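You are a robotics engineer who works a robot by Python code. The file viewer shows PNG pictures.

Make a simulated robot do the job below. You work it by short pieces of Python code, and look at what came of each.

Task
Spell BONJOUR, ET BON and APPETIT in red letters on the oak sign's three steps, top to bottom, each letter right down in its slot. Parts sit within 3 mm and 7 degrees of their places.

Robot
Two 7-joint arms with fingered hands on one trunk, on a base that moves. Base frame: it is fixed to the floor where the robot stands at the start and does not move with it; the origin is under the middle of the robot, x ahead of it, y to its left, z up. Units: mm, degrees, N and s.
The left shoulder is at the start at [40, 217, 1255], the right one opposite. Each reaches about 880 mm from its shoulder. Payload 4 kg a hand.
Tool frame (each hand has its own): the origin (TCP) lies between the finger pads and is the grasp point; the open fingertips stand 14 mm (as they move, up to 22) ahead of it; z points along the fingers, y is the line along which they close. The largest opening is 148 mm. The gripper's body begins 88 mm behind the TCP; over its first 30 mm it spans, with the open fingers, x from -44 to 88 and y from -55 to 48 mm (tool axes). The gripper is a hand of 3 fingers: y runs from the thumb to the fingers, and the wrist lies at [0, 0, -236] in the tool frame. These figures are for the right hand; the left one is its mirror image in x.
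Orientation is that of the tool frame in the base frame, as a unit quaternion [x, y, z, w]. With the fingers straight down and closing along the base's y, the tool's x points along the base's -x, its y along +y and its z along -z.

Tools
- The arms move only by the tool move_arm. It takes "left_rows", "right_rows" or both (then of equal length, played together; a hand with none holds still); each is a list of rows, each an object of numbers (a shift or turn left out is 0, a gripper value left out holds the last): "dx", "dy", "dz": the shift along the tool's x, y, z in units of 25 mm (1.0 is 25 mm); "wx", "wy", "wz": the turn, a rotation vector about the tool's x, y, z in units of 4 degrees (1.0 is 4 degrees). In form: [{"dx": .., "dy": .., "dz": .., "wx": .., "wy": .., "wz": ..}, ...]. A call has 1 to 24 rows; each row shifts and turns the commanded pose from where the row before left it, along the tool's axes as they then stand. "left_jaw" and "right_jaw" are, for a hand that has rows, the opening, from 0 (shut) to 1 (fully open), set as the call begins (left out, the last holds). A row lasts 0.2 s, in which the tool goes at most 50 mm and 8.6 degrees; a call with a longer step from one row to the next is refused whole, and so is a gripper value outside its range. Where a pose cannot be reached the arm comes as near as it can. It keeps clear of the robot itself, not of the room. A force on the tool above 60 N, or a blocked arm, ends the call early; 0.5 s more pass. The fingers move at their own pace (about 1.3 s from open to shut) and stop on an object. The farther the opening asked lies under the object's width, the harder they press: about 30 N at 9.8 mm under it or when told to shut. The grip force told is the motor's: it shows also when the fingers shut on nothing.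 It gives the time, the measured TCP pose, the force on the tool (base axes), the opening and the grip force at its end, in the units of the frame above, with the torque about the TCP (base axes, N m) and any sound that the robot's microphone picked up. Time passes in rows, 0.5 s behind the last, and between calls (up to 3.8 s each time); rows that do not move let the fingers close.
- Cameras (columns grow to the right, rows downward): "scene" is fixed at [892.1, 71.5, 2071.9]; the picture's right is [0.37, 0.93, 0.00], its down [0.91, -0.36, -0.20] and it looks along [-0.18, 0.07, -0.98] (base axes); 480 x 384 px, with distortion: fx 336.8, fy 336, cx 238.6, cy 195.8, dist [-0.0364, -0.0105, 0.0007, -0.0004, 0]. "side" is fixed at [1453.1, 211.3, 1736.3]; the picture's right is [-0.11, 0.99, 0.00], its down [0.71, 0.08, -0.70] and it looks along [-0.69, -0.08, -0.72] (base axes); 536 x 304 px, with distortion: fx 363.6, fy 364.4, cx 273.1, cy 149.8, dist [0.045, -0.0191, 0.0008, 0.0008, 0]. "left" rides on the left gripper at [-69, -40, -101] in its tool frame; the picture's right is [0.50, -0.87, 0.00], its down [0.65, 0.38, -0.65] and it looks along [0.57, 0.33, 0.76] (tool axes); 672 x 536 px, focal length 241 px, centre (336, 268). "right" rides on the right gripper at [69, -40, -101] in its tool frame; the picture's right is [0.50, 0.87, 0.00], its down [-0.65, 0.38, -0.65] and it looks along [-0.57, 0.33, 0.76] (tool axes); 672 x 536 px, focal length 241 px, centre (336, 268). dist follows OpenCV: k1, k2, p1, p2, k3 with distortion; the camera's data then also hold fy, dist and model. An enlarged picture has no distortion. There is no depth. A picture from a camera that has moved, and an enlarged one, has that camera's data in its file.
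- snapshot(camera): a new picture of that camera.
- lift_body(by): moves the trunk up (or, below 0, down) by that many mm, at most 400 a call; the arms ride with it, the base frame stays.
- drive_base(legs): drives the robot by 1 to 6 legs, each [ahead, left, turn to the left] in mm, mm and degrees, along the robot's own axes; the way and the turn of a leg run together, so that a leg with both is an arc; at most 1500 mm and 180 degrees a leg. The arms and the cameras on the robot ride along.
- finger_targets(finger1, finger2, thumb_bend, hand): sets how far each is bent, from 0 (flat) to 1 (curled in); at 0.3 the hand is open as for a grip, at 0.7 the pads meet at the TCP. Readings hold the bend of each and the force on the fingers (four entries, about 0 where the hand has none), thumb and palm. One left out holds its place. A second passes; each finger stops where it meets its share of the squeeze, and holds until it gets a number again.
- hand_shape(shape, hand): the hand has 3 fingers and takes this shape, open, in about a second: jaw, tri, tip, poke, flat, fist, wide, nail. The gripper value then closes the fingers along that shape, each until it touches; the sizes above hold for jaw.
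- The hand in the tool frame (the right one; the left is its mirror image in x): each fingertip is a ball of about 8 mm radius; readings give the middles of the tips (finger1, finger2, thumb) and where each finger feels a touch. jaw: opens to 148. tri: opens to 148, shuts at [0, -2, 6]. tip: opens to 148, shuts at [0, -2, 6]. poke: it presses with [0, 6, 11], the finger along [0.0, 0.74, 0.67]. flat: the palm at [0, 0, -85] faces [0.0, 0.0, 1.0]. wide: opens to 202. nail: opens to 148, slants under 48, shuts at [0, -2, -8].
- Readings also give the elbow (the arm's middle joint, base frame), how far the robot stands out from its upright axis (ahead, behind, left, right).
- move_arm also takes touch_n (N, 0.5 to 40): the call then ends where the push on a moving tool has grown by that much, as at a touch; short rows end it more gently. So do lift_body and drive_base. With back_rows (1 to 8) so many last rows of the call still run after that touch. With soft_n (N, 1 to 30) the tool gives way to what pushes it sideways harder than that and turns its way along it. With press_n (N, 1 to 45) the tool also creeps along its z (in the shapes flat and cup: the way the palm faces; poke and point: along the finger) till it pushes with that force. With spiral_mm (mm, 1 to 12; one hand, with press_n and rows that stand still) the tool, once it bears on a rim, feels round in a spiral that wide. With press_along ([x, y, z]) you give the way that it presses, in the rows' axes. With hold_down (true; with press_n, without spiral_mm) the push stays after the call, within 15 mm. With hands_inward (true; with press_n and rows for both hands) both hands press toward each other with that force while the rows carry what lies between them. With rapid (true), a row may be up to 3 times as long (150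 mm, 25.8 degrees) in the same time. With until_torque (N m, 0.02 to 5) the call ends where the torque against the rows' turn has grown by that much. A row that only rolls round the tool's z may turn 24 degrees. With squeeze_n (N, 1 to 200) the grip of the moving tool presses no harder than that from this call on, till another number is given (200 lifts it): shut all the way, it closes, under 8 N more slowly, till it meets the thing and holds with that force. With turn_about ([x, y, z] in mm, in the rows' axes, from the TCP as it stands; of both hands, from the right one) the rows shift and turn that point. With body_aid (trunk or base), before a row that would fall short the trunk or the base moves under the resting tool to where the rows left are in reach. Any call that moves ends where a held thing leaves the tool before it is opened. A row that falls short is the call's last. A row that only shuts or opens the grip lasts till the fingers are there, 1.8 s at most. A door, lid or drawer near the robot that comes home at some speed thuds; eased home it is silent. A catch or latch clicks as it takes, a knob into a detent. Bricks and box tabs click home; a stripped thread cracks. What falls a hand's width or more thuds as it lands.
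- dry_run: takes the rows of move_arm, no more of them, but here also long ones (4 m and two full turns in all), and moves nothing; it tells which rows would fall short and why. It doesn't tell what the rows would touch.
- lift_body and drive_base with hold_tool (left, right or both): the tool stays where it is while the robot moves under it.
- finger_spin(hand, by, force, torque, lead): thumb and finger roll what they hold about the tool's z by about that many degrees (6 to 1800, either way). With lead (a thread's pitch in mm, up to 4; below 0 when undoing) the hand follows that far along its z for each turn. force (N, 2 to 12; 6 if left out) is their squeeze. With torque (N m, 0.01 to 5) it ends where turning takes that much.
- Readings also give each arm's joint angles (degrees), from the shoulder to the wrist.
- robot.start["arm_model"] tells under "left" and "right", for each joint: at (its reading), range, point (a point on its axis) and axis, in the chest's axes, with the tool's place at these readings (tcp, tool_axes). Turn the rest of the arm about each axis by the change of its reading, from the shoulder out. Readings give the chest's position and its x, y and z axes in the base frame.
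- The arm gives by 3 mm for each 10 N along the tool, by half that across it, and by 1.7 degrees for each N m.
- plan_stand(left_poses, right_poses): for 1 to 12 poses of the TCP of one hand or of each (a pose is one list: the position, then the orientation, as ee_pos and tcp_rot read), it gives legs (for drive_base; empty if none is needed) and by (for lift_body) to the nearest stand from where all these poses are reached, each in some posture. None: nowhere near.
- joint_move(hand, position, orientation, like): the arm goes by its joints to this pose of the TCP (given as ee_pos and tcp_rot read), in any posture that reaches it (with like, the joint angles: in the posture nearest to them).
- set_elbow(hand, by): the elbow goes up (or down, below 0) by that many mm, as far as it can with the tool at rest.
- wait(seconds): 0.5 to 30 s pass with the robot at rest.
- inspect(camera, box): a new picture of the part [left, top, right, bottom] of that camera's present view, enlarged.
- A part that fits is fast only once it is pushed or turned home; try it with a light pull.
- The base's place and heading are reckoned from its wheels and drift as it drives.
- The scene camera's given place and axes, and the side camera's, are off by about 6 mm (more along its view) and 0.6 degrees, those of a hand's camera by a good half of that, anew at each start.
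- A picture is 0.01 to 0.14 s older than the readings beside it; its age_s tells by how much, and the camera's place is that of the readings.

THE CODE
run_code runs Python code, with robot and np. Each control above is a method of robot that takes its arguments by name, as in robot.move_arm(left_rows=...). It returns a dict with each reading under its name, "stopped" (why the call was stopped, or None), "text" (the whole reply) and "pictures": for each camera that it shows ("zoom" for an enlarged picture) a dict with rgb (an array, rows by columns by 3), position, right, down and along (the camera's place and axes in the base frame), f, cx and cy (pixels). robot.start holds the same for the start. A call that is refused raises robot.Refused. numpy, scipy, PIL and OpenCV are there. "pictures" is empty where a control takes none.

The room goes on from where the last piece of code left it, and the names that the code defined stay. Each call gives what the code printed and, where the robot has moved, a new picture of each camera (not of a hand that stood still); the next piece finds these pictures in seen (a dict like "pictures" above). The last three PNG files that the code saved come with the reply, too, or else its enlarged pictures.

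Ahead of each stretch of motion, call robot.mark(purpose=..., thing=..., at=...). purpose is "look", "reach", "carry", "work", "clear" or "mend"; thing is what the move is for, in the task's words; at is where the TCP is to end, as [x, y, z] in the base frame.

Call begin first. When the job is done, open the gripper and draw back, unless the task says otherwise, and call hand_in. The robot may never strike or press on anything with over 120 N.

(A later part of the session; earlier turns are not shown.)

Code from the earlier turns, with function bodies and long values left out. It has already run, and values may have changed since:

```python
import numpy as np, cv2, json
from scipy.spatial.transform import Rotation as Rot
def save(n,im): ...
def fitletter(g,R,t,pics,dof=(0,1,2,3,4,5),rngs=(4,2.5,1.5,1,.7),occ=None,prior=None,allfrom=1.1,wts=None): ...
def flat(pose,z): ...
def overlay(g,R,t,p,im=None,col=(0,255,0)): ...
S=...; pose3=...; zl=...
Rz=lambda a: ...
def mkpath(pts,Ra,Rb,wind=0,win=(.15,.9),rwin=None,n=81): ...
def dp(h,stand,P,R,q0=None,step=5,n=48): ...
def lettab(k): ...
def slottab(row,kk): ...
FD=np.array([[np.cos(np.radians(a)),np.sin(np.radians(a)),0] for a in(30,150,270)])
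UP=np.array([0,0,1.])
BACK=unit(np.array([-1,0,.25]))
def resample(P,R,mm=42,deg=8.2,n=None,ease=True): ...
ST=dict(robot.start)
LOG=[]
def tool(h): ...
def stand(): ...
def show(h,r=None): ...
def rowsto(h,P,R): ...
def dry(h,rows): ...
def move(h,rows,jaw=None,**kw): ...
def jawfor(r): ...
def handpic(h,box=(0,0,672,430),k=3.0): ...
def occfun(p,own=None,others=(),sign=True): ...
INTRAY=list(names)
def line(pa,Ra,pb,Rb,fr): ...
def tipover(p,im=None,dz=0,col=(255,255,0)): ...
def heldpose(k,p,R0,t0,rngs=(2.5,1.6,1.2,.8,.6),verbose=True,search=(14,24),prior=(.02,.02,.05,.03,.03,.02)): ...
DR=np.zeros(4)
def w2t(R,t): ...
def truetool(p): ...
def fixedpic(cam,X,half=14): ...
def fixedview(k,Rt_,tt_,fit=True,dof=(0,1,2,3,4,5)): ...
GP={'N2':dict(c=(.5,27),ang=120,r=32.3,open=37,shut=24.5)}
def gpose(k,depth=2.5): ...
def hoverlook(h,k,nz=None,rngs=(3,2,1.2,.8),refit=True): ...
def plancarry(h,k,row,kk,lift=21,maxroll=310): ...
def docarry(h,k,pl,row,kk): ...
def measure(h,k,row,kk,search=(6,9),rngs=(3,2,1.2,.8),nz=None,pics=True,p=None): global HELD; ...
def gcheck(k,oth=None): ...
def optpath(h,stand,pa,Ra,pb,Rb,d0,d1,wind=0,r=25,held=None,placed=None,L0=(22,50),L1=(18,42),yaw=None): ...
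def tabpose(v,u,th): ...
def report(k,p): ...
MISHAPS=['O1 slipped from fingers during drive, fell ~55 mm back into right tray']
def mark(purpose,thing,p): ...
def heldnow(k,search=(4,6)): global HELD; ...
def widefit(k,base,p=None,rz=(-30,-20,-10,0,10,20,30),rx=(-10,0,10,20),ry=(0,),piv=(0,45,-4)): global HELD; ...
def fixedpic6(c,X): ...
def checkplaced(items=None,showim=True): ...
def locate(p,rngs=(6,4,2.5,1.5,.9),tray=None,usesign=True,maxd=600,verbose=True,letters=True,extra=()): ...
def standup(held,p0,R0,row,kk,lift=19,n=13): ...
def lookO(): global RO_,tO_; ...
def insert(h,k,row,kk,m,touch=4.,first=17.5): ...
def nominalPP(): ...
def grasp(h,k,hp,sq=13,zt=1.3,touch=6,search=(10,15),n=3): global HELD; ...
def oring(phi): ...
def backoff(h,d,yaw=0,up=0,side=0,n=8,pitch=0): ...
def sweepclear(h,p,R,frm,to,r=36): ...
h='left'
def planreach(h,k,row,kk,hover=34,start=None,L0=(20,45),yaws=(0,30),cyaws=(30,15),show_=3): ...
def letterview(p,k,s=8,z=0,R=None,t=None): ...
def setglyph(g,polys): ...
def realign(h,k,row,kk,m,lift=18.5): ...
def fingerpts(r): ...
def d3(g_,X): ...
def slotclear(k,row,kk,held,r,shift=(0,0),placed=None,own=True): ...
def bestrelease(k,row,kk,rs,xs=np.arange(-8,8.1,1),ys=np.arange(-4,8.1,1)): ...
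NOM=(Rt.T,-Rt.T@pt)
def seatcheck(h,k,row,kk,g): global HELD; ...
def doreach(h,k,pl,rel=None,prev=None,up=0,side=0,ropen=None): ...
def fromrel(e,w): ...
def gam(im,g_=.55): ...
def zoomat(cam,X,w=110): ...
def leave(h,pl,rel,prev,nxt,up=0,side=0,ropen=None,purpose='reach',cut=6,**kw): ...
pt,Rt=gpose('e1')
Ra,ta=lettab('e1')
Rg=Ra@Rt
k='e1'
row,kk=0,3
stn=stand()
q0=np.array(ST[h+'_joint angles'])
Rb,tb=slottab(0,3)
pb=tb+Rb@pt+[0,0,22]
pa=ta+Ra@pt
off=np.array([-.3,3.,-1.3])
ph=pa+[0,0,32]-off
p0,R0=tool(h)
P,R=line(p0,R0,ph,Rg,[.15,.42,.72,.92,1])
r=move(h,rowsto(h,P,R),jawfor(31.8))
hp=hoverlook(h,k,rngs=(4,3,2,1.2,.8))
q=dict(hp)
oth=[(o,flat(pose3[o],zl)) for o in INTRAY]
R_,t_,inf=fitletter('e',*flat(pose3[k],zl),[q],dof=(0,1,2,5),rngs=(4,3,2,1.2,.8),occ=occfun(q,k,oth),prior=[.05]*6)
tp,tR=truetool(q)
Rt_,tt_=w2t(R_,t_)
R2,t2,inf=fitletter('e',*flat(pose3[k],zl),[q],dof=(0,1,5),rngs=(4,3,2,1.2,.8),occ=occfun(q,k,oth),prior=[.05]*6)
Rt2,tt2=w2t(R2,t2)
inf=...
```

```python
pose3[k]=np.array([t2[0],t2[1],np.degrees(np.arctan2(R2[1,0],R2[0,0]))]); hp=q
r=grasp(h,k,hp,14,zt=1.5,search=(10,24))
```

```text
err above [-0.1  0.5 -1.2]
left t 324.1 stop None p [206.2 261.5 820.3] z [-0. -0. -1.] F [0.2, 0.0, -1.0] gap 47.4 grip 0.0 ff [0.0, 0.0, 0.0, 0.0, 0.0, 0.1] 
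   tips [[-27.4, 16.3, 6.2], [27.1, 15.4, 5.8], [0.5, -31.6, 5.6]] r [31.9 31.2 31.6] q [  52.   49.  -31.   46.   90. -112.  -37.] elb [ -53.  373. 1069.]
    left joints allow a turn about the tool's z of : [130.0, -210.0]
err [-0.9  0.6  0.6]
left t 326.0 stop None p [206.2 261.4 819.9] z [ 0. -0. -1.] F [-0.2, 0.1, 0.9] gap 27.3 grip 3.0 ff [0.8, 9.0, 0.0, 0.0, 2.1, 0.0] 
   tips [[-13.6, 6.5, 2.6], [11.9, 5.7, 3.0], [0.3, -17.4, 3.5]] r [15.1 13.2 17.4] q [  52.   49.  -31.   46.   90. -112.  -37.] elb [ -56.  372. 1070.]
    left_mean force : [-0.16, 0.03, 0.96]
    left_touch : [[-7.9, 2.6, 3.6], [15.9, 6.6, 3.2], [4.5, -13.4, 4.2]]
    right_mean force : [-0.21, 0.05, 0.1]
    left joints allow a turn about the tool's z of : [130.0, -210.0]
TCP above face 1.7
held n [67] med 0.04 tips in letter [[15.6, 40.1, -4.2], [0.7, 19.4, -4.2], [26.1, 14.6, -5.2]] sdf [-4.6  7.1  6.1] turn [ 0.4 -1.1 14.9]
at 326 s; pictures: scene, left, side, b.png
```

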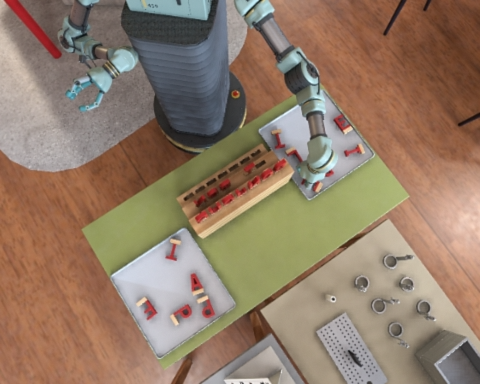

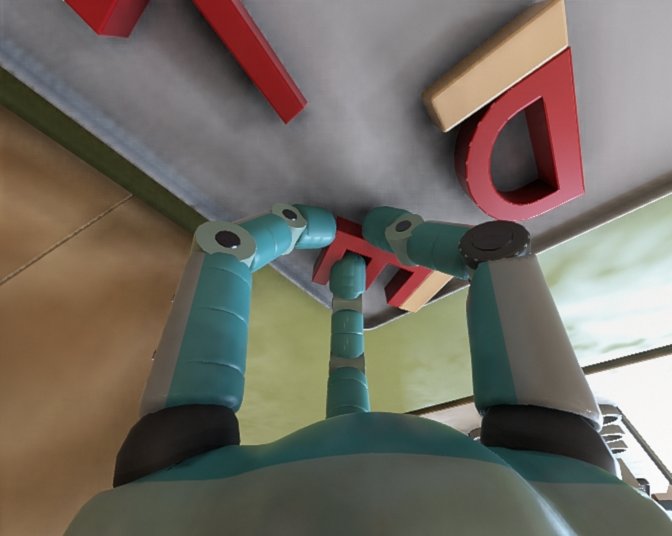

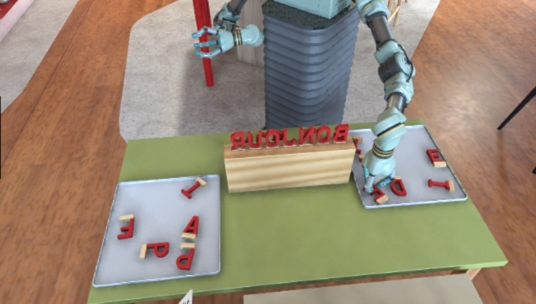

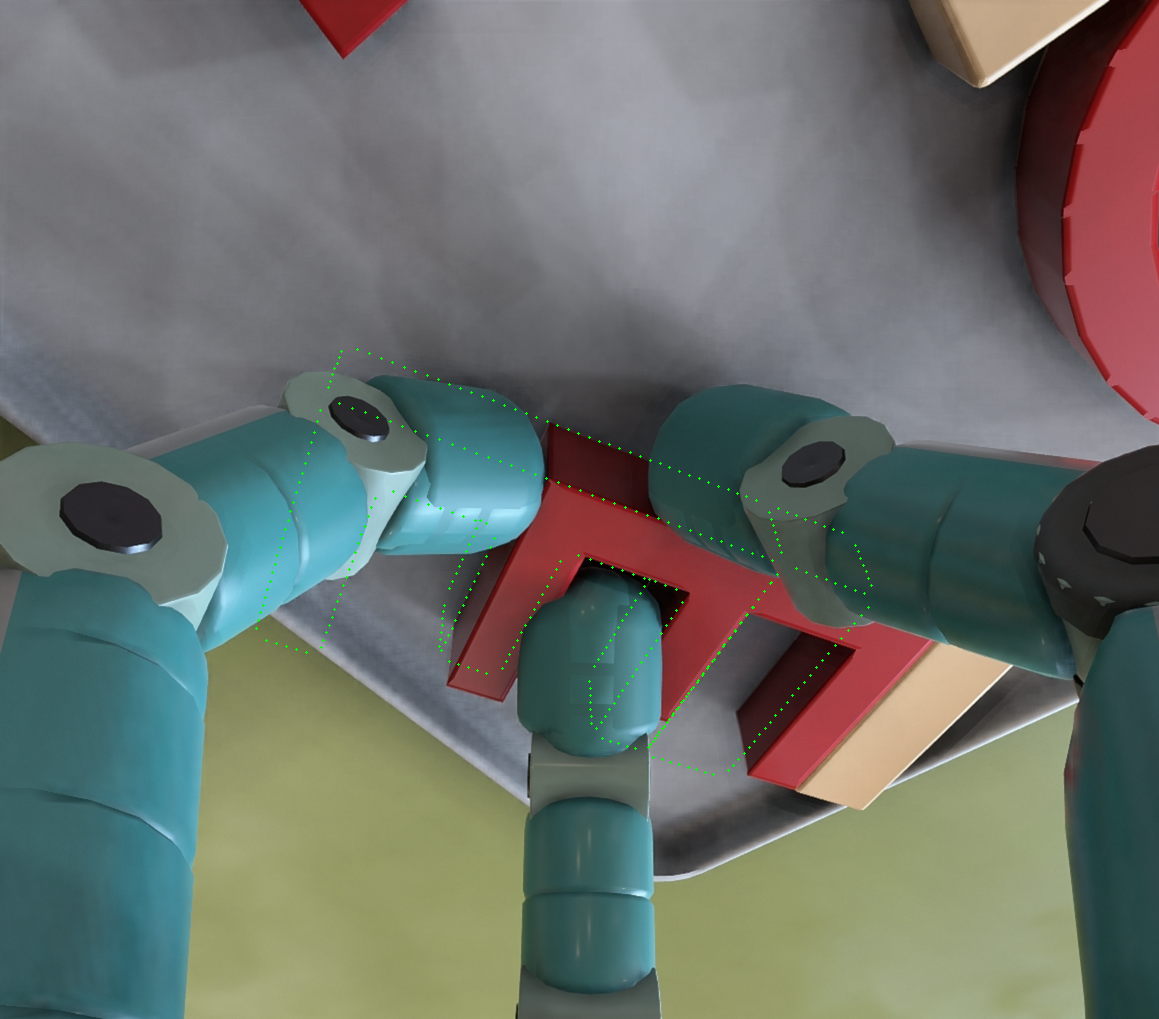

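```python
print(r['text'][:1500]); print('S',S.round(2))
g=handpic(h,(0,0,672,430),3); g['dr']=DR.copy(); g['nz']=hp['nz'].copy()
Xe=Rz(S[2])@[225,265,0]+[S[0],S[1],816]; pss=[fixedpic(c,Xe) for c in('scene','side')]
best=None
for th in(108,116,124):
    for dv,du in((0,0),(-5,8),(5,8)):
        R_,t_,inf=fitletter('e',*flat(tabpose(256+dv,278+du,th),zl),[g],dof=(0,1,5),rngs=(6,5,3.5,2.5,1.6,1.2,.8),prior=[.05]*6,occ=occfun(g,None,(),False)); sc=sum(inf['n'])*np.exp(-3*inf['med'])
        if best is None or sc>best[0]: best=(sc,R_,t_,inf)
_,R_,t_,inf=best; R_,t_,inf=fitletter('e',R_,t_,[g]+pss,rngs=(1.6,1.2,.8),prior=[.05,.05,.1,.1,.1,.05],occ=occfun(g,None,(),False)); print(inf)
tp,tR=truetool(g); m=w2t(R_,t_); HELD=(tR.T@m[0],tR.T@(m[1]-tp)); print(m)
print('tips',((g['tips']-HELD[1])@HELD[0]).round(1),'tcp',(-HELD[0].T@HELD[1]).round(1),'finger dirs',np.degrees(np.arctan2((FD@HELD[0])[:,0],(FD@HELD[0])[:,1])).round())
im=g['rgb'].copy(); overlay('e',R_,t_,g,im); save('b',im[500:1100,700:1500]); save('a',fixedview('e',*m,False)[2])
```

```text
t: 326.0
left_ee_pos: [683.6, 437.6, 819.9]
left_tcp_rot: [1.0, 0.014, 0.001, 0.002]
left_wrist_force: [-0.2, 0.1, 0.9]
left_mean force: [-0.16, 0.03, 0.96]
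left_torque: [-0.02, -0.03, -0.04]
left_finger_gap: 27.3
left_gripper_force: 3.0
left_shape: tri
left_bend: [0.67, 0.68, 0.63]
left_finger forces: [0.8, 9.0, 0.0, 0.0, 2.1, 0.0]
left_fingertips: [[-13.6, 6.5, 2.6], [11.9, 5.7, 3.0], [0.3, -17.4, 3.5]]
left_touch: [[-7.9, 2.6, 3.6], [15.9, 6.6, 3.2], [4.5, -13.4, 4.2]]
left_joint angles: [51.6, 48.6, -30.8, 46.5, 89.8, -111.6, -36.8]
left_elbow: [404.1, 489.8, 1069.5]
right_ee_pos: [130.4, -257.8, 958.1]
right_tcp_rot: [-0.109, 0.709, -0.682, 0.144]
right_wrist_force: [-0.5, 0.3, 0.1]
right_mean force: [-0.21, 0.05, 0.1]
right_torque: [-0.03, 0.02, 0.03]
right_finger_gap: 57.4
right_gripper_force: 0.1
right_shape: tri
right_bend: [0.55, 0.55, 0.54]
right_finger forces: [0.0, 0.1, 0.0, 0.0, 0.0, 0.1]
right_fingertips: [[32.6, 17.8, 6.1], [-31.1, 16.4, 6.0], [-0.4, -35.7, 5.4]]
right_joint angles: [13.1, 36.8, -60.7, 137.3, -7.3, -144.8, -47.4]
right_elbow: [-167.4, -208.4, 908.4]
left joints allow a turn about the tool's z of: [130.0, -210.0]
trunk travel left (down, up): [-374.0, 132.0]
robot x, y, heading: [-59.9, 211.5, -31.0]
stands out: [580.0, 276.0, 639.0, 489.0]
chest position: [-56.6, 208.3, 1204.3]
chest axes: [[0.8571, -0.5151, -0.0032], [0.5151, 0.8571, -0.0009], [0.0032, -0.0009, 1.0]]
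S [538.86 138.23  12.33 802.45 390.    60.    60.    59.    28.2   93.3  158.5   41.4   15.    51.    21.  ]
{'n': [157, 203, 240], 'med': 0.1671214288343884, 'x': array([ 0.93,  0.46,  0.92,  1.08, -0.3 ,  0.5 ])}
(array([[-0.46, -0.89,  0.02],
       [ 0.89, -0.46,  0.  ],
       [ 0.01,  0.02,  1.  ]]), array([258.68, 276.6 , 817.18]))
tips [[16.6 67.8 -2.6]
 [ 1.7 47.1 -2.5]
 [27.  42.1 -3.1]] tcp [13.5 53.1  0.3] finger dirs [-112.    8.  128.]
at 326 s; pictures: b.png, a.png
```

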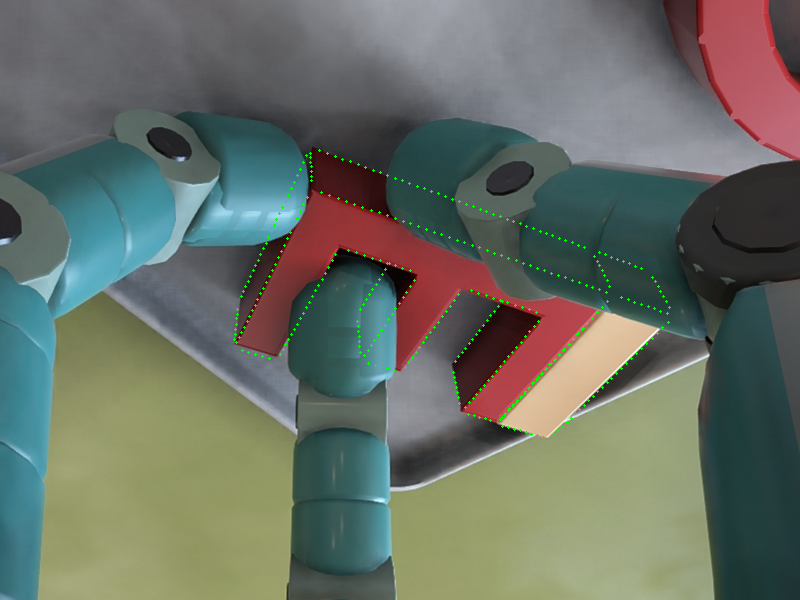

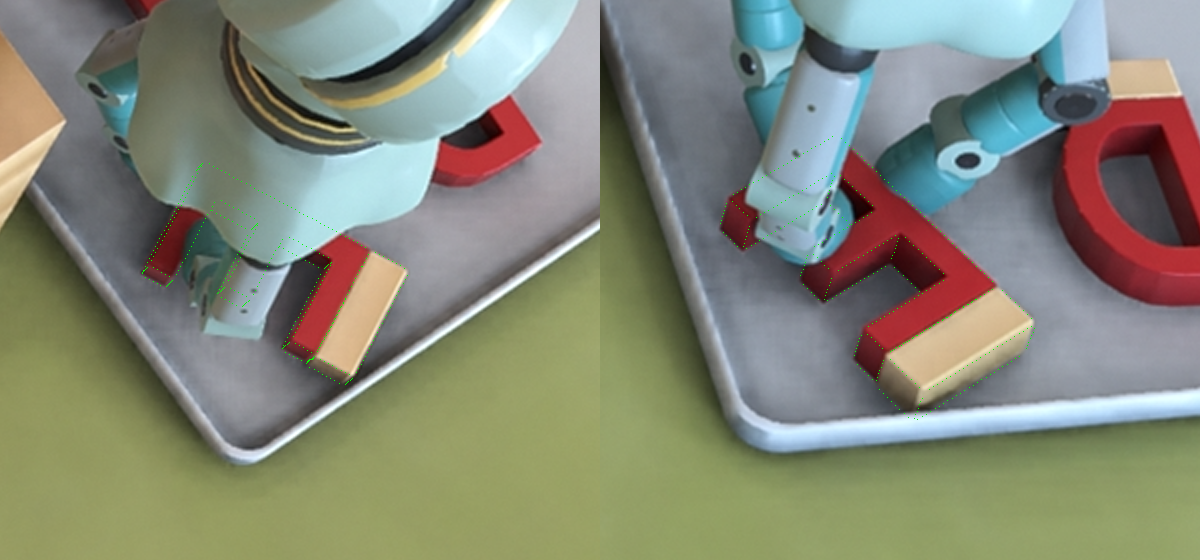

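```python
pl=plancarry(h,k,row,kk,lift=24)
if pl is not None:
    r=docarry(h,k,pl,row,kk); g,m=measure(h,k,row,kk,rngs=(4,3,2,1.2,.8))
```

```text
carry roll 206 len 469 m 9 jump 12 viol 8 [  23.   42.  -66.  118.    5. -142. -160.] dry: None
rows 32 err [188.3 123.2 -64.7] [ 112.88   25.39 -114.5 ]
left t 327.1 stop stopped in row 4 (left hand): the held thing left the tool; the commanded pose is now the measured one p [202.2 262.7 843. ] z [ 0.01  0.   -1.  ] F [0.6, -0.4, -0.6] gap 29.8 grip 0.0 ff [0.0, 0.1, 0.0, 0.0, 0.0, 0.0] 
   tips [[-19.3, 11.0, 6.3], [21.0, 12.7, 6.1], [-0.2, -21.9, 6.1]] r [22.2 24.5 21.9] q [  51.   51.  -30.   52.   94. -118.  -33.] elb [ -56.  384. 1072.]
    left joints allow a turn about the tool's z of : [140.0, -200.0]
    stopped in row 4 (left hand) : the held thing left the tool; the commanded pose is now the measured one
locate [-0.95 -5.81 -1.19 -0.4   0.99  0.78] med 0.129 [('D', 301), ('L', 162)] 0
held n [218] med 0.07 tips in letter [[28.1, 72.1, 17.5], [0.9, 42.3, 18.4], [41.0, 36.3, 17.8]] sdf [14.5  6.8 21. ] turn [-0.4 -0.3  2.2]
hand cam (array([247.42, 122.19,  -5.91]), array([ 113.44,   28.32, -111.79]))
joint    (array([247.7 , 121.42,  -6.33]), array([ 112.42,   25.28, -111.77])) [212, 253, 291] 0.19
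joint    (array([240.54, 132.55,  16.53]), array([ 117.01,   51.83, -118.93])) [102, 90, 43] 0.2
at 327 s; pictures: scene, left, side, a.png, b.png
```

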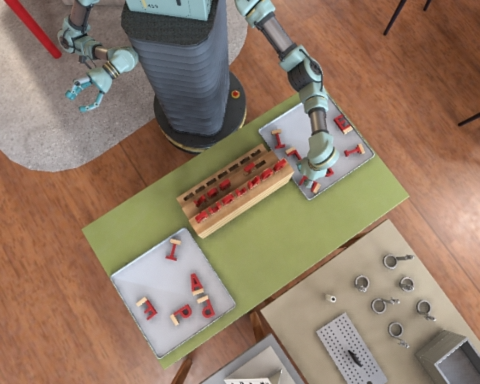

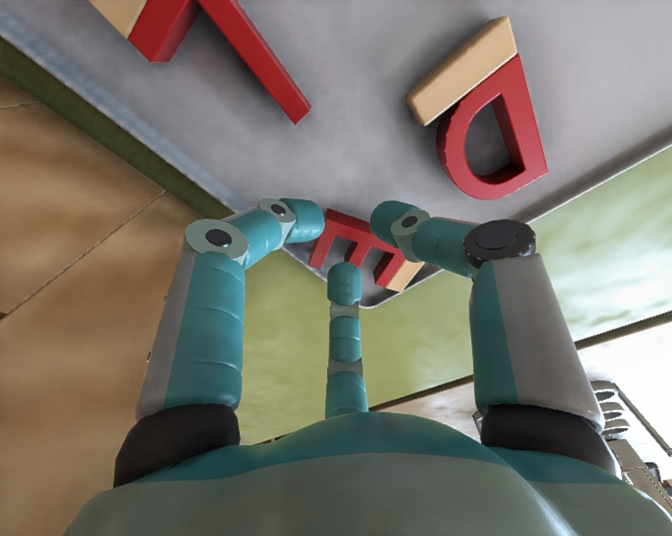

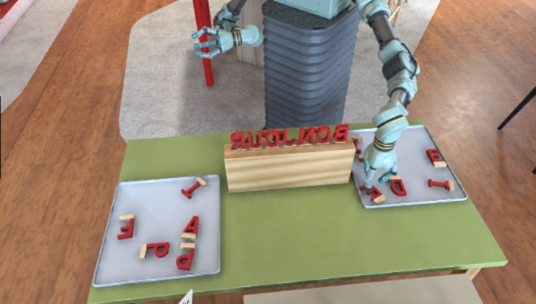

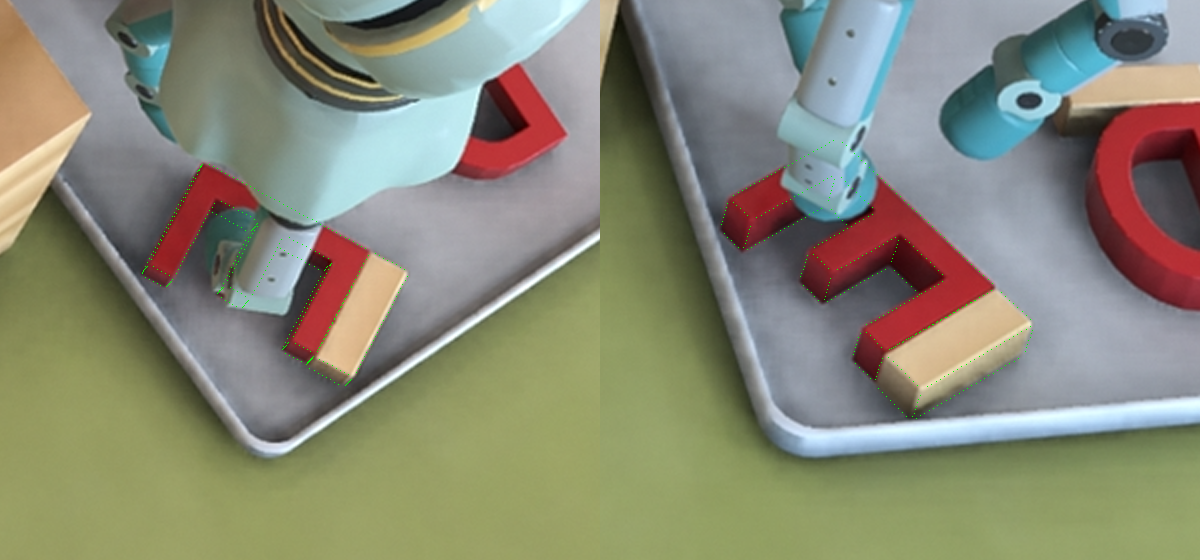

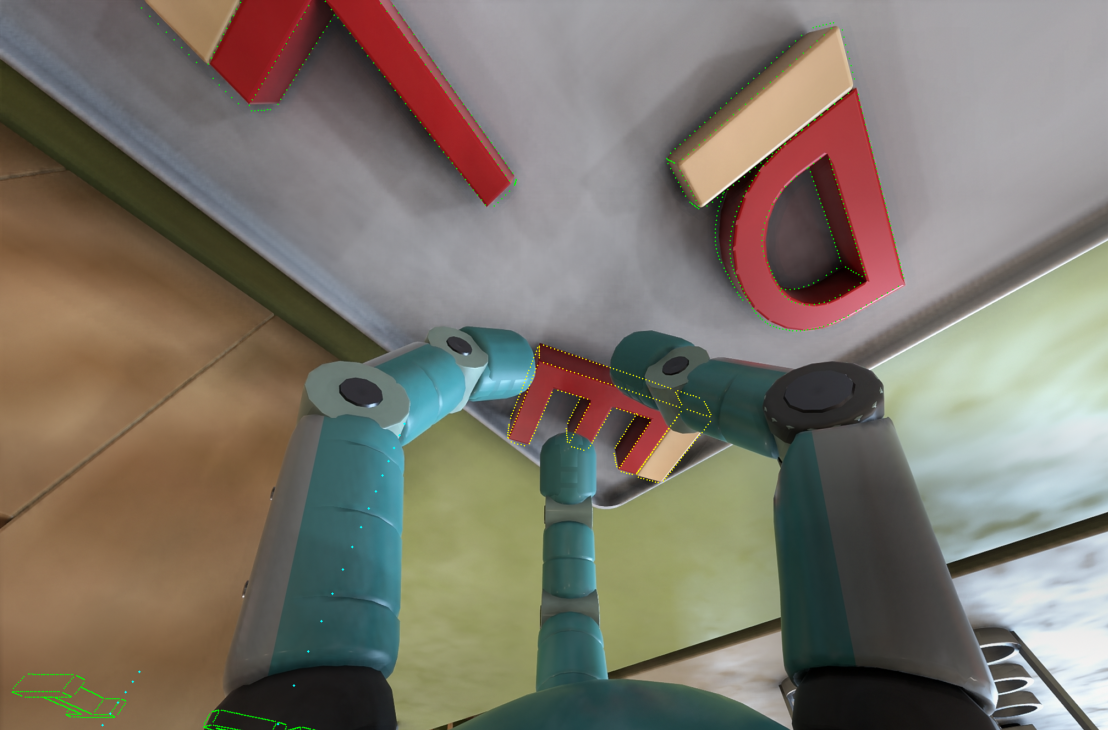

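```python
MISHAPS.append('face-down E: first grip slid off at lift-off; the letter stayed in the tray')
INTRAY.append('e1')
for nm in('H1','H_'):
    Hh=globals()[nm]
    try: print(nm,'tcp',(-Hh[0].T@Hh[1]).round(1),np.degrees(np.arctan2((FD@Hh[0])[:,0],(FD@Hh[0])[:,1])).round(),Hh[0].round(2).tolist())
    except Exception as e: print(nm,e)
import re
for i,(hh,tx) in enumerate(LOG):
    if tx is None: continue
    d=dict(l.split(': ',1) for l in tx.split('\n') if ': ' in l)
    if float(d.get(hh+'_gripper_force',0))>1: print(i,hh[0],d['t'],'gap',d[hh+'_finger_gap'],'grip',d[hh+'_gripper_force'],d[hh+'_finger forces'],np.linalg.norm(np.array(eval(d[hh+'_fingertips']))[:,:2],axis=1).round(1),np.array(eval(d[hh+'_fingertips']))[:,2])
for k_,v_ in GP.items(): print(k_,v_)
```

```text
H1 tcp [ 1.3 60.   0. ] [-167.  -47.   74.] [[0.29, -0.95, 0.11], [-0.96, -0.28, 0.1], [-0.06, -0.13, -0.99]]
H_ 'int' object is not subscriptable
3 l 12.1 gap 41.3 grip 11.6 [4.8, 7.9, 0.0, 0.0, 9.2, 0.0] [19.8 24.4 26.2] [2.2 3.7 3.8]
4 l 14.1 gap 38.3 grip 8.4 [0.9, 7.5, 0.0, 0.1, 8.3, 0.1] [19.2 24.9 25.9] [3.3 5.7 5.1]
5 l 18.8 gap 37.8 grip 7.3 [1.1, 5.4, 0.1, 0.1, 6.4, 0.0] [20.1 26.  25.9] [2.8 5.3 5.1]
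6 l 23.4 gap 39.3 grip 8.5 [1.2, 7.0, 0.0, 0.0, 8.4, 0.0] [19.7 24.8 24.7] [1.5 5.3 5.1]
7 l 24.6 gap 38.1 grip 8.1 [1.7, 6.2, 0.0, 0.0, 7.5, 0.1] [18.9 24.3 24.7] [2.4 5.8 5.1]
8 l 29.2 gap 38.2 grip 11.6 [4.4, 9.0, 0.0, 0.1, 10.7, 0.0] [19.3 24.3 24.7] [2.4 5.8 5.1]
11 l 37.8 gap 41.9 grip 9.1 [4.1, 12.2, 0.0, 0.1, 8.7, 0.0] [20.8 31.3 26. ] [4.5 6.9 5.4]
12 l 41.2 gap 41.5 grip 9.6 [1.8, 11.4, 0.0, 0.0, 9.9, 0.0] [22.4 30.1 26. ] [4.2 5.1 5.4]
13 l 44.3 gap 41.3 grip 9.4 [1.7, 10.6, 0.0, 0.0, 11.6, 0.0] [23.  30.5 26. ] [4.9 6.4 5.4]
17 l 53.8 gap 11.5 grip 9.4 [0.2, 0.9, 0.0, 0.1, 1.0, 0.0] [12.8  8.9 17.1] [6.3 7.2 5.8]
18 l 54.4 gap 12.4 grip 18.0 [0.0, 0.0, 0.0, 0.0, 15.6, 0.0] [ 7.6  7.3 14.5] [2.9 3.7 5.5]
19 l 57.7 gap 12.3 grip 18.8 [0.0, 0.0, 0.1, 0.1, 15.7, 0.0] [ 7.6  7.3 14.5] [2.9 3.7 5.5]
20 l 61.8 gap 12.3 grip 18.1 [0.0, 0.1, 0.0, 0.0, 15.7, 0.0] [ 7.6  7.3 14.5] [2.9 3.7 5.5]
21 l 65.4 gap 12.3 grip 17.9 [0.1, 0.0, 0.0, 0.0, 16.3, 0.1] [ 7.6  7.3 14.5] [2.9 3.7 5.5]
24 l 74.8 gap 10.6 grip 12.2 [14.5, 8.5, 0.1, 0.0, 7.2, 0.0] [14.7  8.1  9.7] [5.8 4.3 3. ]
25 l 79.2 gap 11.4 grip 8.3 [10.4, 4.5, 0.0, 0.1, 5.6, 0.1] [14.7 10.4 10.1] [5.8 3.9 3.8]
26 l 83.2 gap 10.6 grip 11.4 [11.6, 6.4, 0.0, 0.0, 8.5, 0.0] [13.8 10.4 10.3] [5.3 3.9 4.9]
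30 r 103.2 gap 38.0 grip 12.0 [11.9, 9.1, 0.1, 0.0, 8.6, 0.0] [26.6 25.3 24. ] [6.2 5.4 4.7]
31 r 108.3 gap 38.5 grip 11.7 [12.3, 9.0, 0.0, 0.0, 6.1, 0.0] [26.3 24.6 24. ] [5.9 4.6 4.7]
32 r 111.4 gap 40.2 grip 12.1 [11.7, 8.7, 0.0, 0.1, 6.5, 0.0] [26.3 24.1 24.9] [5.9 5.1 4. ]
36 r 120.6 gap 9.5 grip 15.9 [16.5, 16.0, 0.0, 0.0, 0.1, 0.1] [ 6.4 15.5  9.8] [4.8 6.2 4.1]
37 r 125.8 gap 9.5 grip 15.5 [0.0, 15.1, 0.0, 0.0, 0.1, 0.0] [ 6.4 15.5  9.2] [4.8 6.2 3.7]
38 r 129.1 gap 9.7 grip 15.5 [0.0, 16.0, 0.1, 0.0, 0.1, 0.0] [ 6.4 15.5  8.9] [4.8 6.2 4.5]
44 r 146.9 gap 11.7 grip 12.0 [13.5, 8.6, 0.0, 0.1, 7.0, 0.0] [12.9  8.7 11.1] [6.6 4.1 4. ]
45 r 148.4 gap 11.1 grip 11.8 [13.8, 7.4, 0.1, 0.1, 7.7, 0.0] [15.1  9.  10. ] [7.3 3.8 3.7]
48 r 157.7 gap 11.4 grip 13.9 [15.7, 10.5, 0.1, 0.1, 8.7, 0.1] [14.2  8.3  9.5] [6.4 3.1 4.8]
49 r 159.0 gap 11.5 grip 6.0 [7.7, 3.1, 0.0, 0.0, 4.6, 0.1] [17.   9.  11.6] [6.6 3.5 4.1]
54 r 176.0 gap 11.9 grip 15.6 [11.4, 11.4, 0.1, 0.1, 16.6, 0.0] [ 9.8  8.8 12.8] [3.4 3.3 6.3]
55 r 179.5 gap 14.0 grip 15.8 [10.9, 10.9, 0.0, 0.0, 20.3, 0.0] [ 8.3  8.2 15.2] [3.6 2.6 6.2]
56 r 182.9 gap 14.5 grip 16.3 [11.0, 11.6, 0.0, 0.1, 19.5, 0.0] [ 8.3  8.2 14.2] [3.6 2.6 5.2]
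61 r 194.6 gap 35.4 grip 13.1 [11.3, 10.4, 0.0, 0.0, 6.6, 0.0] [25.4 25.  19.9] [5.7 5.5 4.7]
62 r 195.5 gap 35.7 grip 12.9 [12.3, 11.2, 0.0, 0.1, 7.1, 0.1] [25.4 25.1 19.9] [5.7 5.2 4.7]
63 r 200.6 gap 34.6 grip 13.2 [13.1, 12.1, 0.1, 0.1, 5.1, 0.0] [25.5 24.1 19.9] [5.5 4.4 4.7]
64 r 205.4 gap 34.5 grip 13.5 [13.3, 12.9, 0.1, 0.0, 4.0, 0.0] [25.5 24.1 19.9] [5.5 4.4 4.7]
65 r 209.5 gap 35.1 grip 13.1 [13.1, 13.1, 0.0, 0.0, 4.9, 0.0] [25.5 23.9 19.9] [5.5 5.1 4.7]
70 r 222.7 gap 42.3 grip 13.1 [11.3, 13.3, 0.0, 0.0, 4.1, 0.0] [25.4 29.1 21. ] [4.  4.4 3.1]
71 r 226.8 gap 42.4 grip 12.8 [13.2, 13.7, 0.1, 0.0, 0.7, 0.0] [27.6 28.5 23. ] [4.6 5.1 3.8]
72 r 230.1 gap 42.5 grip 13.4 [13.0, 13.6, 0.1, 0.0, 0.6, 0.0] [27.6 28.5 23. ] [4.6 5.1 3.8]
73 r 233.4 gap 42.5 grip 12.9 [8.9, 10.4, 0.0, 0.0, 4.7, 0.0] [26.  28.6 20.5] [4.2 4.8 2.6]
78 l 249.3 gap 37.1 grip 8.8 [9.5, 5.3, 0.0, 0.0, 8.7, 0.0] [25.5 22.3 26.7] [4.3 4.4 5.7]
79 l 253.7 gap 36.5 grip 9.5 [10.8, 0.2, 0.0, 0.0, 10.9, 0.1] [24.9 20.  25.5] [5.4 4.7 4.4]
80 l 254.9 gap 36.5 grip 8.8 [10.8, 0.3, 0.0, 0.0, 11.0, 0.1] [24.9 20.  25.8] [5.4 4.7 4.6]
81 l 258.7 gap 36.6 grip 12.8 [14.5, 2.8, 0.0, 0.0, 12.4, 0.0] [25.7 19.7 23.9] [5.  3.5 6.5]
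86 l 270.7 gap 14.0 grip 10.2 [10.7, 9.5, 0.0, 0.1, 11.4, 0.0] [13.6 11.8 13.7] [5.  4.4 5.4]
87 l 275.4 gap 13.9 grip 13.6 [13.4, 10.8, 0.1, 0.1, 15.5, 0.0] [13.2 11.7 14.2] [4.7 4.1 4.5]
88 l 279.4 gap 13.9 grip 14.5 [13.1, 9.1, 0.0, 0.2, 17.8, 0.1] [11.2 10.8 14.9] [5.1 5.1 6. ]
93 l 290.4 gap 13.9 grip 15.7 [10.6, 10.2, 0.0, 0.1, 17.7, 0.1] [10.   8.9 12.9] [3.5 2.9 5. ]
94 l 294.2 gap 13.9 grip 11.5 [6.9, 7.2, 0.1, 0.0, 14.2, 0.0] [ 9.5  8.6 14. ] [4.1 2.6 5. ]
95 l 298.7 gap 14.6 grip 12.5 [7.5, 8.2, 0.0, 0.1, 16.0, 0.0] [ 9.5  8.6 14. ] [4.1 2.6 5. ]
96 l 301.8 gap 14.6 grip 13.8 [8.7, 9.4, 0.1, 0.0, 14.7, 0.1] [ 9.5  8.6 14. ] [4.1 2.6 5. ]
105 l 326.0 gap 27.3 grip 3.0 [0.8, 9.0, 0.0, 0.0, 2.1, 0.0] [15.1 13.2 17.4] [2.6 3.  3.5]
N2 {'c': (0.5, 27), 'ang': 120, 'r': 32.3, 'open': 37, 'shut': 24.5}
J {'c': (9.3, 42), 'ang': 90, 'r': 16.7, 'open': 20.5, 'shut': 8}
O3 {'c': (0, 57.7), 'ang': -60, 'r': 14.6, 'open': 18.2, 'shut': 8}
R {'c': (-5, 40.5), 'ang': -12, 'r': 29, 'open': 35, 'shut': 18}
U {'c': (-11.2, 43), 'ang': 30, 'r': 16.7, 'open': 20, 'shut': 8}
O1 {'c': (0, 57.4), 'ang': 180, 'r': 13.5, 'open': 18.4, 'shut': 11.5}
B1 {'c': (-2, 46.5), 'ang': -2, 'r': 26, 'open': 33.5, 'shut': 16}
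N1 {'c': (0.3, 29), 'ang': 0, 'r': 29, 'open': 36.5, 'shut': 24.5}
E1 {'c': (-2.6, 39.4), 'ang': 127.5, 'r': 26, 'open': 31.8, 'shut': 22.5}
E2 {'c': (-2, 39.5), 'ang': 6, 'r': 26, 'open': 32, 'shut': 22.5}
T1 {'c': (0, 51.3), 'ang': 0, 'r': 15, 'open': 21, 'shut': 10}
T2 {'c': (0, 51.3), 'ang': 0, 'r': 14, 'open': 21, 'shut': 10}
T3 {'c': (0, 51.3), 'ang': 0, 'r': 15, 'open': 21, 'shut': 10}
I {'c': (0, 51.3), 'ang': 120, 'r': 15, 'open': 21, 'shut': 10}
O2 {'c': (np.float64(0.4554789005569928), np.float64(57.39403745457469)), 'ang': 181.5, 'r': 13.5, 'open': 18.4, 'shut': 11.5}
e1 {'c': (2.6, 39.4), 'ang': 112.5, 'r': 26, 'open': 31.8, 'shut': 22.5}
at 327 s; pictures: none, as the robot has not moved
```

```python
q=dict(g); q['nz']=np.array([1.68,-2.69,-.68,.07,0,.03]); oth=[(o,flat(pose3[o],zl)) for o in INTRAY if o!=k]
R_,t_,inf=fitletter('e',*flat(tabpose(258.7,276.6,117.5),zl),[q],dof=(0,1,2,5),rngs=(4,3,2,1.2,.8),occ=occfun(q,k,oth),prior=[.05]*6); print(inf)
tp,tR=truetool(q); Rt_,tt_=w2t(R_,t_); print('tcp in letter',(tp-tt_)@Rt_,tt_)
R2,t2,inf=fitletter('e',*flat(tabpose(258.7,276.6,117.5),zl),[q],dof=(0,1,5),rngs=(4,3,2,1.2,.8),occ=occfun(q,k,oth),prior=[.05]*6); print(inf); Rt2,tt2=w2t(R2,t2); print('tcp in letter',(tp-tt2)@Rt2)
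pose3[k]=np.array([t_[0],t_[1],np.degrees(np.arctan2(R_[1,0],R_[0,0]))]); gcheck(k); dzl=tt_[2]-zl; print(dzl)
save('a',letterview(q,k,R=R_,t=t_)); 
# check tips against the picture
im=tipover(q); save('b',im[450:1100,650:1450] if im is not None else q['rgb'])
```

```text
{'n': [123], 'med': 0.0831362254164178, 'x': array([ 1.28,  5.54, -0.15, -0.55])}
tcp in letter [15.29 50.39 25.  ] [253.33 274.92 816.67]
{'n': [121], 'med': 0.07994449988701588, 'x': array([ 1.23,  5.58, -0.76])}
tcp in letter [15.26 50.4  24.85]
e1 open tips [[32.0, 27.2], [-22.6, 20.0], [-1.6, 70.9]] own [4.  2.8 2.9] tray [20.6 14.7  9.8] contacts [[26.0, 30.0, 26.0, 23.0], [-19.0, 23.0, 27.0, 5.0], [-1.0, 66.0, 27.0, 8.0]]
-0.152124175580866
at 327 s; pictures: a.png, b.png
```

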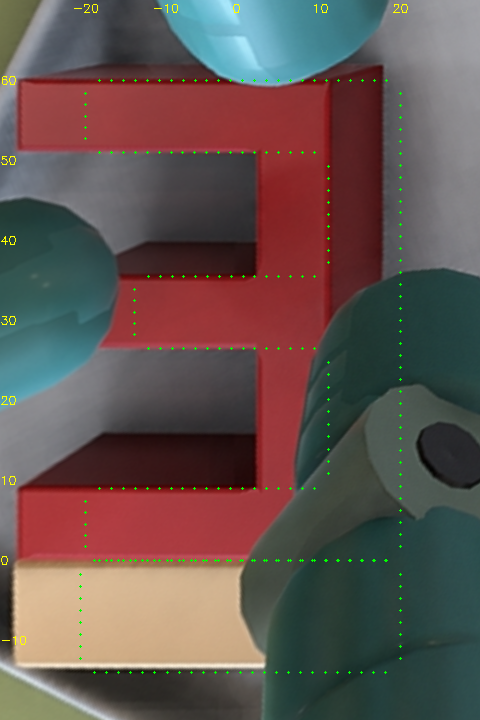

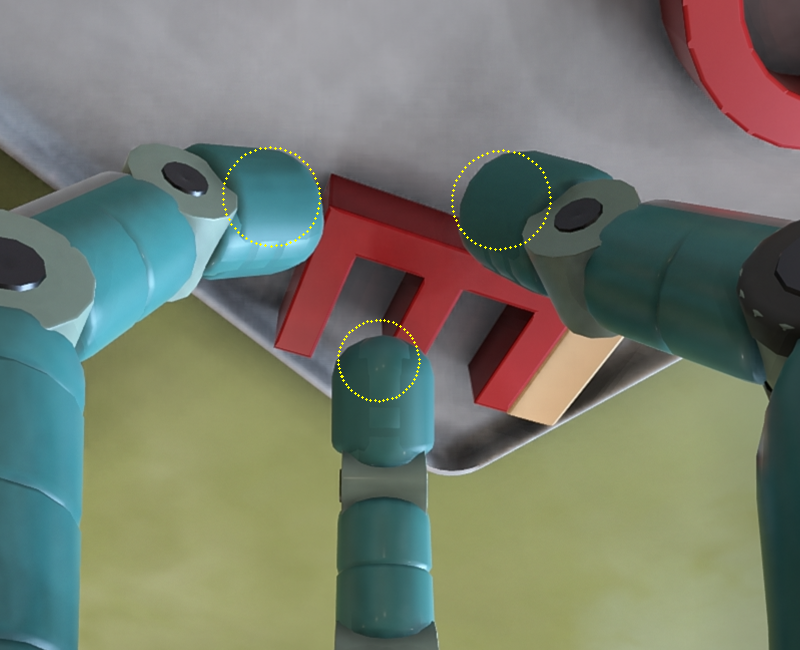

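```python
R_,t_,inf=fitletter('e',*flat(tabpose(257,267.6,117),zl),[q],dof=(0,1,2,5),rngs=(3,2,1.2,.8),occ=occfun(q,k,oth),prior=[.05]*6); print(inf)
tp,tR=truetool(q); Rt_,tt_=w2t(R_,t_); print('tcp in letter',(tp-tt_)@Rt_,tt_)
R2,t2,inf=fitletter('e',*flat(tabpose(257,267.6,117),zl),[q],dof=(0,1,5),rngs=(3,2,1.2,.8),occ=occfun(q,k,oth),prior=[.05]*6); print(inf); Rt2,tt2=w2t(R2,t2); print('tcp in letter',(tp-tt2)@Rt2)
pose3[k]=np.array([t_[0],t_[1],np.degrees(np.arctan2(R_[1,0],R_[0,0]))]); gcheck(k); dzl=tt_[2]-zl; print(dzl)
save('a',letterview(q,k,R=R_,t=t_))
```

```text
{'n': [220], 'med': 0.12072124310432514, 'x': array([-0.64, -0.09, -0.28,  0.2 ])}
tcp in letter [24.24 50.33 25.13] [257.33 267.16 816.55]
{'n': [217], 'med': 0.10939533904844399, 'x': array([-0.48,  0.05,  0.25])}
tcp in letter [24.09 50.17 24.85]
e1 open tips [[32.0, 27.2], [-22.6, 20.0], [-1.6, 70.9]] own [4.  2.8 2.9] tray [28.3  7.   1.8] contacts [[26.0, 30.0, 26.0, 23.0], [-19.0, 23.0, 27.0, 5.0], [-1.0, 66.0, 27.0, 8.0]]
-0.28051246977645405
at 327 s; pictures: a.png
```

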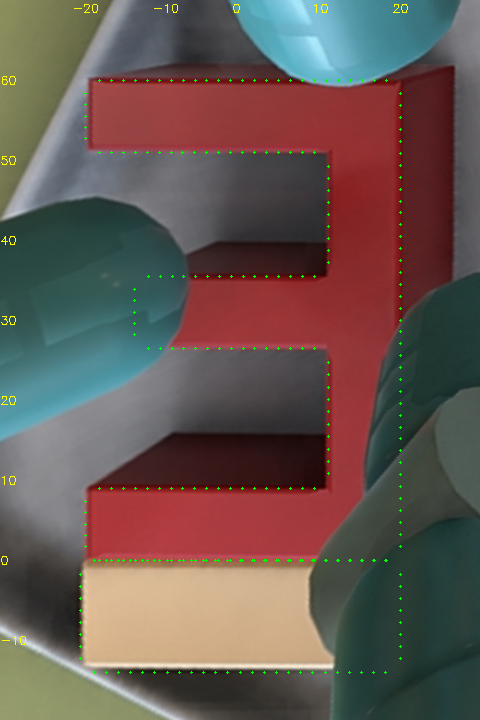

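```python
def enterE(h,k,hp,zt=1.3,shift=(-3.5,-1.2),touch=5):
    pt,Rt=gpose(k,zt); Ra,ta=lettab(k); pg,Rg=ta+Ra@pt,Ra@Rt; tp,tR=truetool(hp); p0,R0=tool(h); pr,Rr=p0+(pg-tp),Rg@tR.T@R0; sh=Ra@np.r_[shift,0]
    mark('reach','letter E',pr+sh); an=np.degrees(Rot.from_matrix(Rr@R0.T).magnitude())
    P,R=line(p0,R0,pr+[0,0,16.5],Rr,[.25,.6,.88,1] if an>9 or np.linalg.norm(pr-p0)>32 else [.6,1]); r=move(h,rowsto(h,P,R),jawfor(GP[k]['open'])); e=tool(h)[0]-P[-1]; print('err above',e.round(1))
    P=np.array([pr+[0,0,z] for z in(14,11,7,3.5,1.5)]+[pr+[0,0,.5]+sh*.4,pr+sh*.85,pr+sh]); r=move(h,rowsto(h,P,[Rr]*len(P)),touch_n=touch); show(h,r); print('err',((tool(h)[0]-pr-sh)@Ra).round(1))
    g=handpic(h,(200,110,490,365),4); g['dr']=DR.copy(); Rl,tl,im=heldpose(k,g,Rt.T,-Rt.T@(pt+np.r_[shift,0]),search=(4,6),prior=(.03,.03,.3,.25,.25,.03)); save('b',im); print('tcp',(-Rl.T@tl).round(1)); return Rl,tl
hp=q; HE=enterE(h,k,hp,zt=1.1,shift=(3.5,-1.2))
```

```text
err above [0.2 1.  2.6]
left t 330.8 stop None p [221.4 251.6 819.4] z [ 0. -0. -1.] F [-0.3, -1.1, 2.9] gap 48.0 grip 0.1 ff [1.2, 1.4, 0.0, 0.0, 0.0, 0.0] 
   tips [[-27.2, 16.5, 6.1], [27.3, 15.7, 5.4], [-0.3, -31.4, 6.5]] r [31.8 31.5 31.4] q [  57.   45.  -31.   36.   85. -108.  -28.] elb [ -48.  340. 1081.]
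    left_touch : [[-28.8, 13.8, 14.3], [28.9, 14.0, 14.8], None]
    left joints allow a turn about the tool's z of : [140.0, -200.0]
err [-0.5  0.1  0.2]
held n [302] med 0.07 tips in letter [[-0.2, 70.7, -6.2], [-19.8, 19.8, -5.3], [34.2, 27.9, -6.5]] sdf [10.7  9.3 14.2] turn [ 0.3 -0.1 -0.6]
tcp [ 4.9 39.4 -0. ]
at 331 s; pictures: scene, left, side, b.png
```

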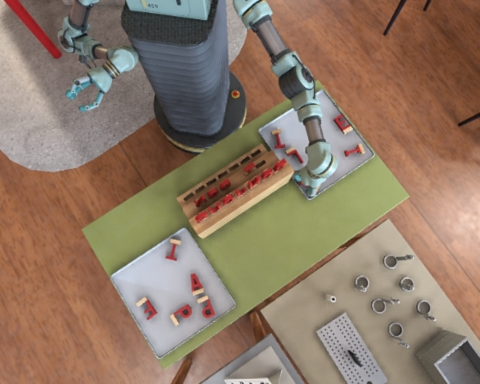

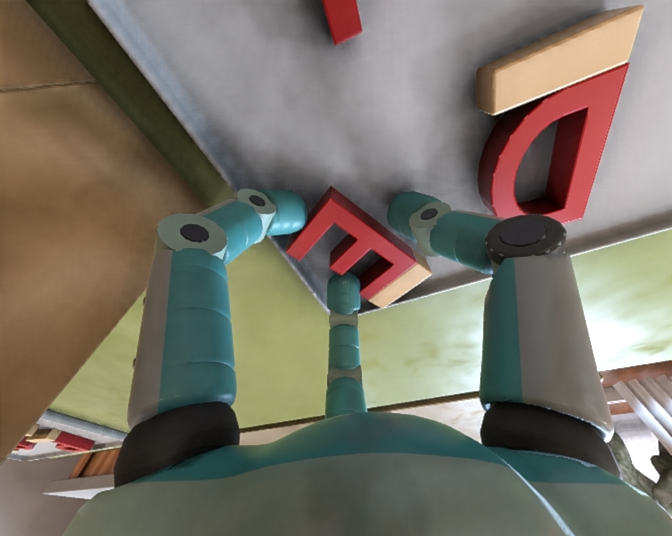

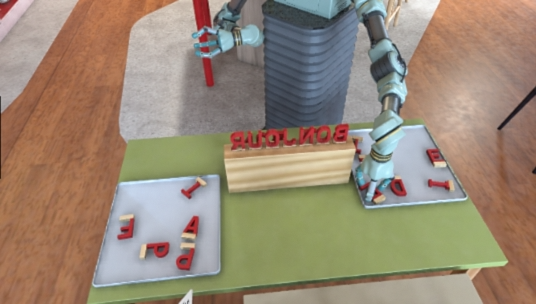

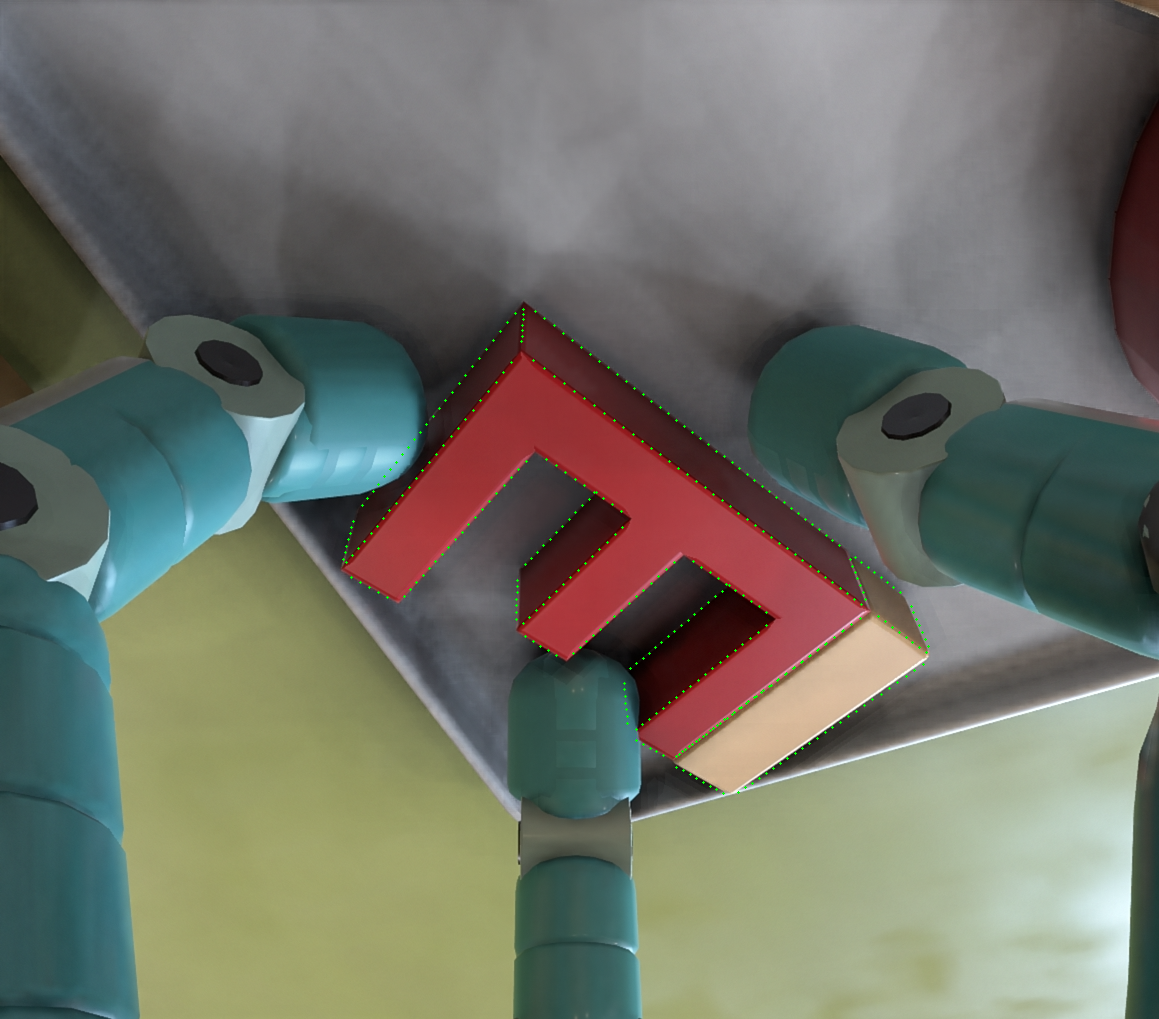

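```python
for i in(77,78,79,80,81,82,83):
    hh,tx=LOG[i]; d=dict(l.split(': ',1) for l in tx.split('\n') if ': ' in l); print(i,d['t'],d['left_ee_pos'],d['left_fingertips'],d.get('left_touch'),d['left_finger forces'],d['left_wrist_force'])
print(NOM if not isinstance(NOM,dict) else list(NOM)[:5])
```

```text
77 247.9 [603.9, 569.4, 819.2] [[-27.1, 16.3, 6.9], [27.3, 15.7, 5.9], [0.3, -31.7, 5.4]] [[-25.2, 15.8, 16.0], [26.3, 15.7, 14.9], -] [2.0, 1.3, 0.0, 0.1, 0.1, 0.0] [-0.5, 0.3, 3.3]
78 249.3 [603.8, 569.4, 818.7] [[-21.4, 13.8, 4.3], [19.7, 10.4, 4.4], [-0.2, -26.7, 5.7]] [[-19.0, 12.0, 7.3], [15.9, 6.7, 4.4], [-0.8, -20.9, 6.1]] [9.5, 5.3, 0.0, 0.0, 8.7, 0.0] [0.5, 0.6, 1.4]
79 253.7 [581.6, 274.6, 960.4] [[-20.8, 13.7, 5.4], [17.3, 10.1, 4.7], [0.0, -25.5, 4.4]] [[-18.0, 8.8, 5.0], [11.6, 6.3, 4.8], [-2.5, -21.1, 4.4]] [10.8, 0.2, 0.0, 0.0, 10.9, 0.1] [-0.1, -0.5, -0.6]
80 254.9 [582.4, 283.7, 957.7] [[-20.8, 13.7, 5.4], [17.3, 10.1, 4.7], [0.2, -25.8, 4.6]] [[-18.8, 9.3, 5.0], [12.3, 6.8, 5.1], [-2.8, -20.7, 4.9]] [10.8, 0.3, 0.0, 0.0, 11.0, 0.1] [0.2, -0.3, 0.5]
81 258.7 [581.0, 284.3, 940.3] [[-21.8, 13.6, 5.0], [17.1, 9.8, 3.5], [-0.9, -23.9, 6.5]] [[-18.9, 8.2, 4.6], [11.7, 6.5, 4.1], [-3.3, -20.0, 5.1]] [14.5, 2.8, 0.0, 0.0, 12.4, 0.0] [0.2, -1.3, 3.0]
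82 261.2 [541.9, 361.7, 945.0] [[-27.5, 16.7, 6.3], [27.5, 14.1, 5.5], [0.3, -31.7, 4.9]] None [0.0, 0.1, 0.0, 0.0, 0.0, 0.0] [0.7, -0.7, 0.3]
83 266.7 [535.0, 610.8, 855.2] [[-17.8, 10.9, 6.8], [18.0, 10.2, 5.8], [-0.1, -21.3, 5.6]] None [0.0, 0.0, 0.0, 0.0, 0.1, 0.0] [-0.3, 0.1, 0.3]
(array([[ 1., -0.,  0.],
       [-0., -1., -0.],
       [ 0.,  0., -1.]]), array([ 0. , 51.3,  1. ]))
at 331 s; pictures: none, as the robot has not moved
```

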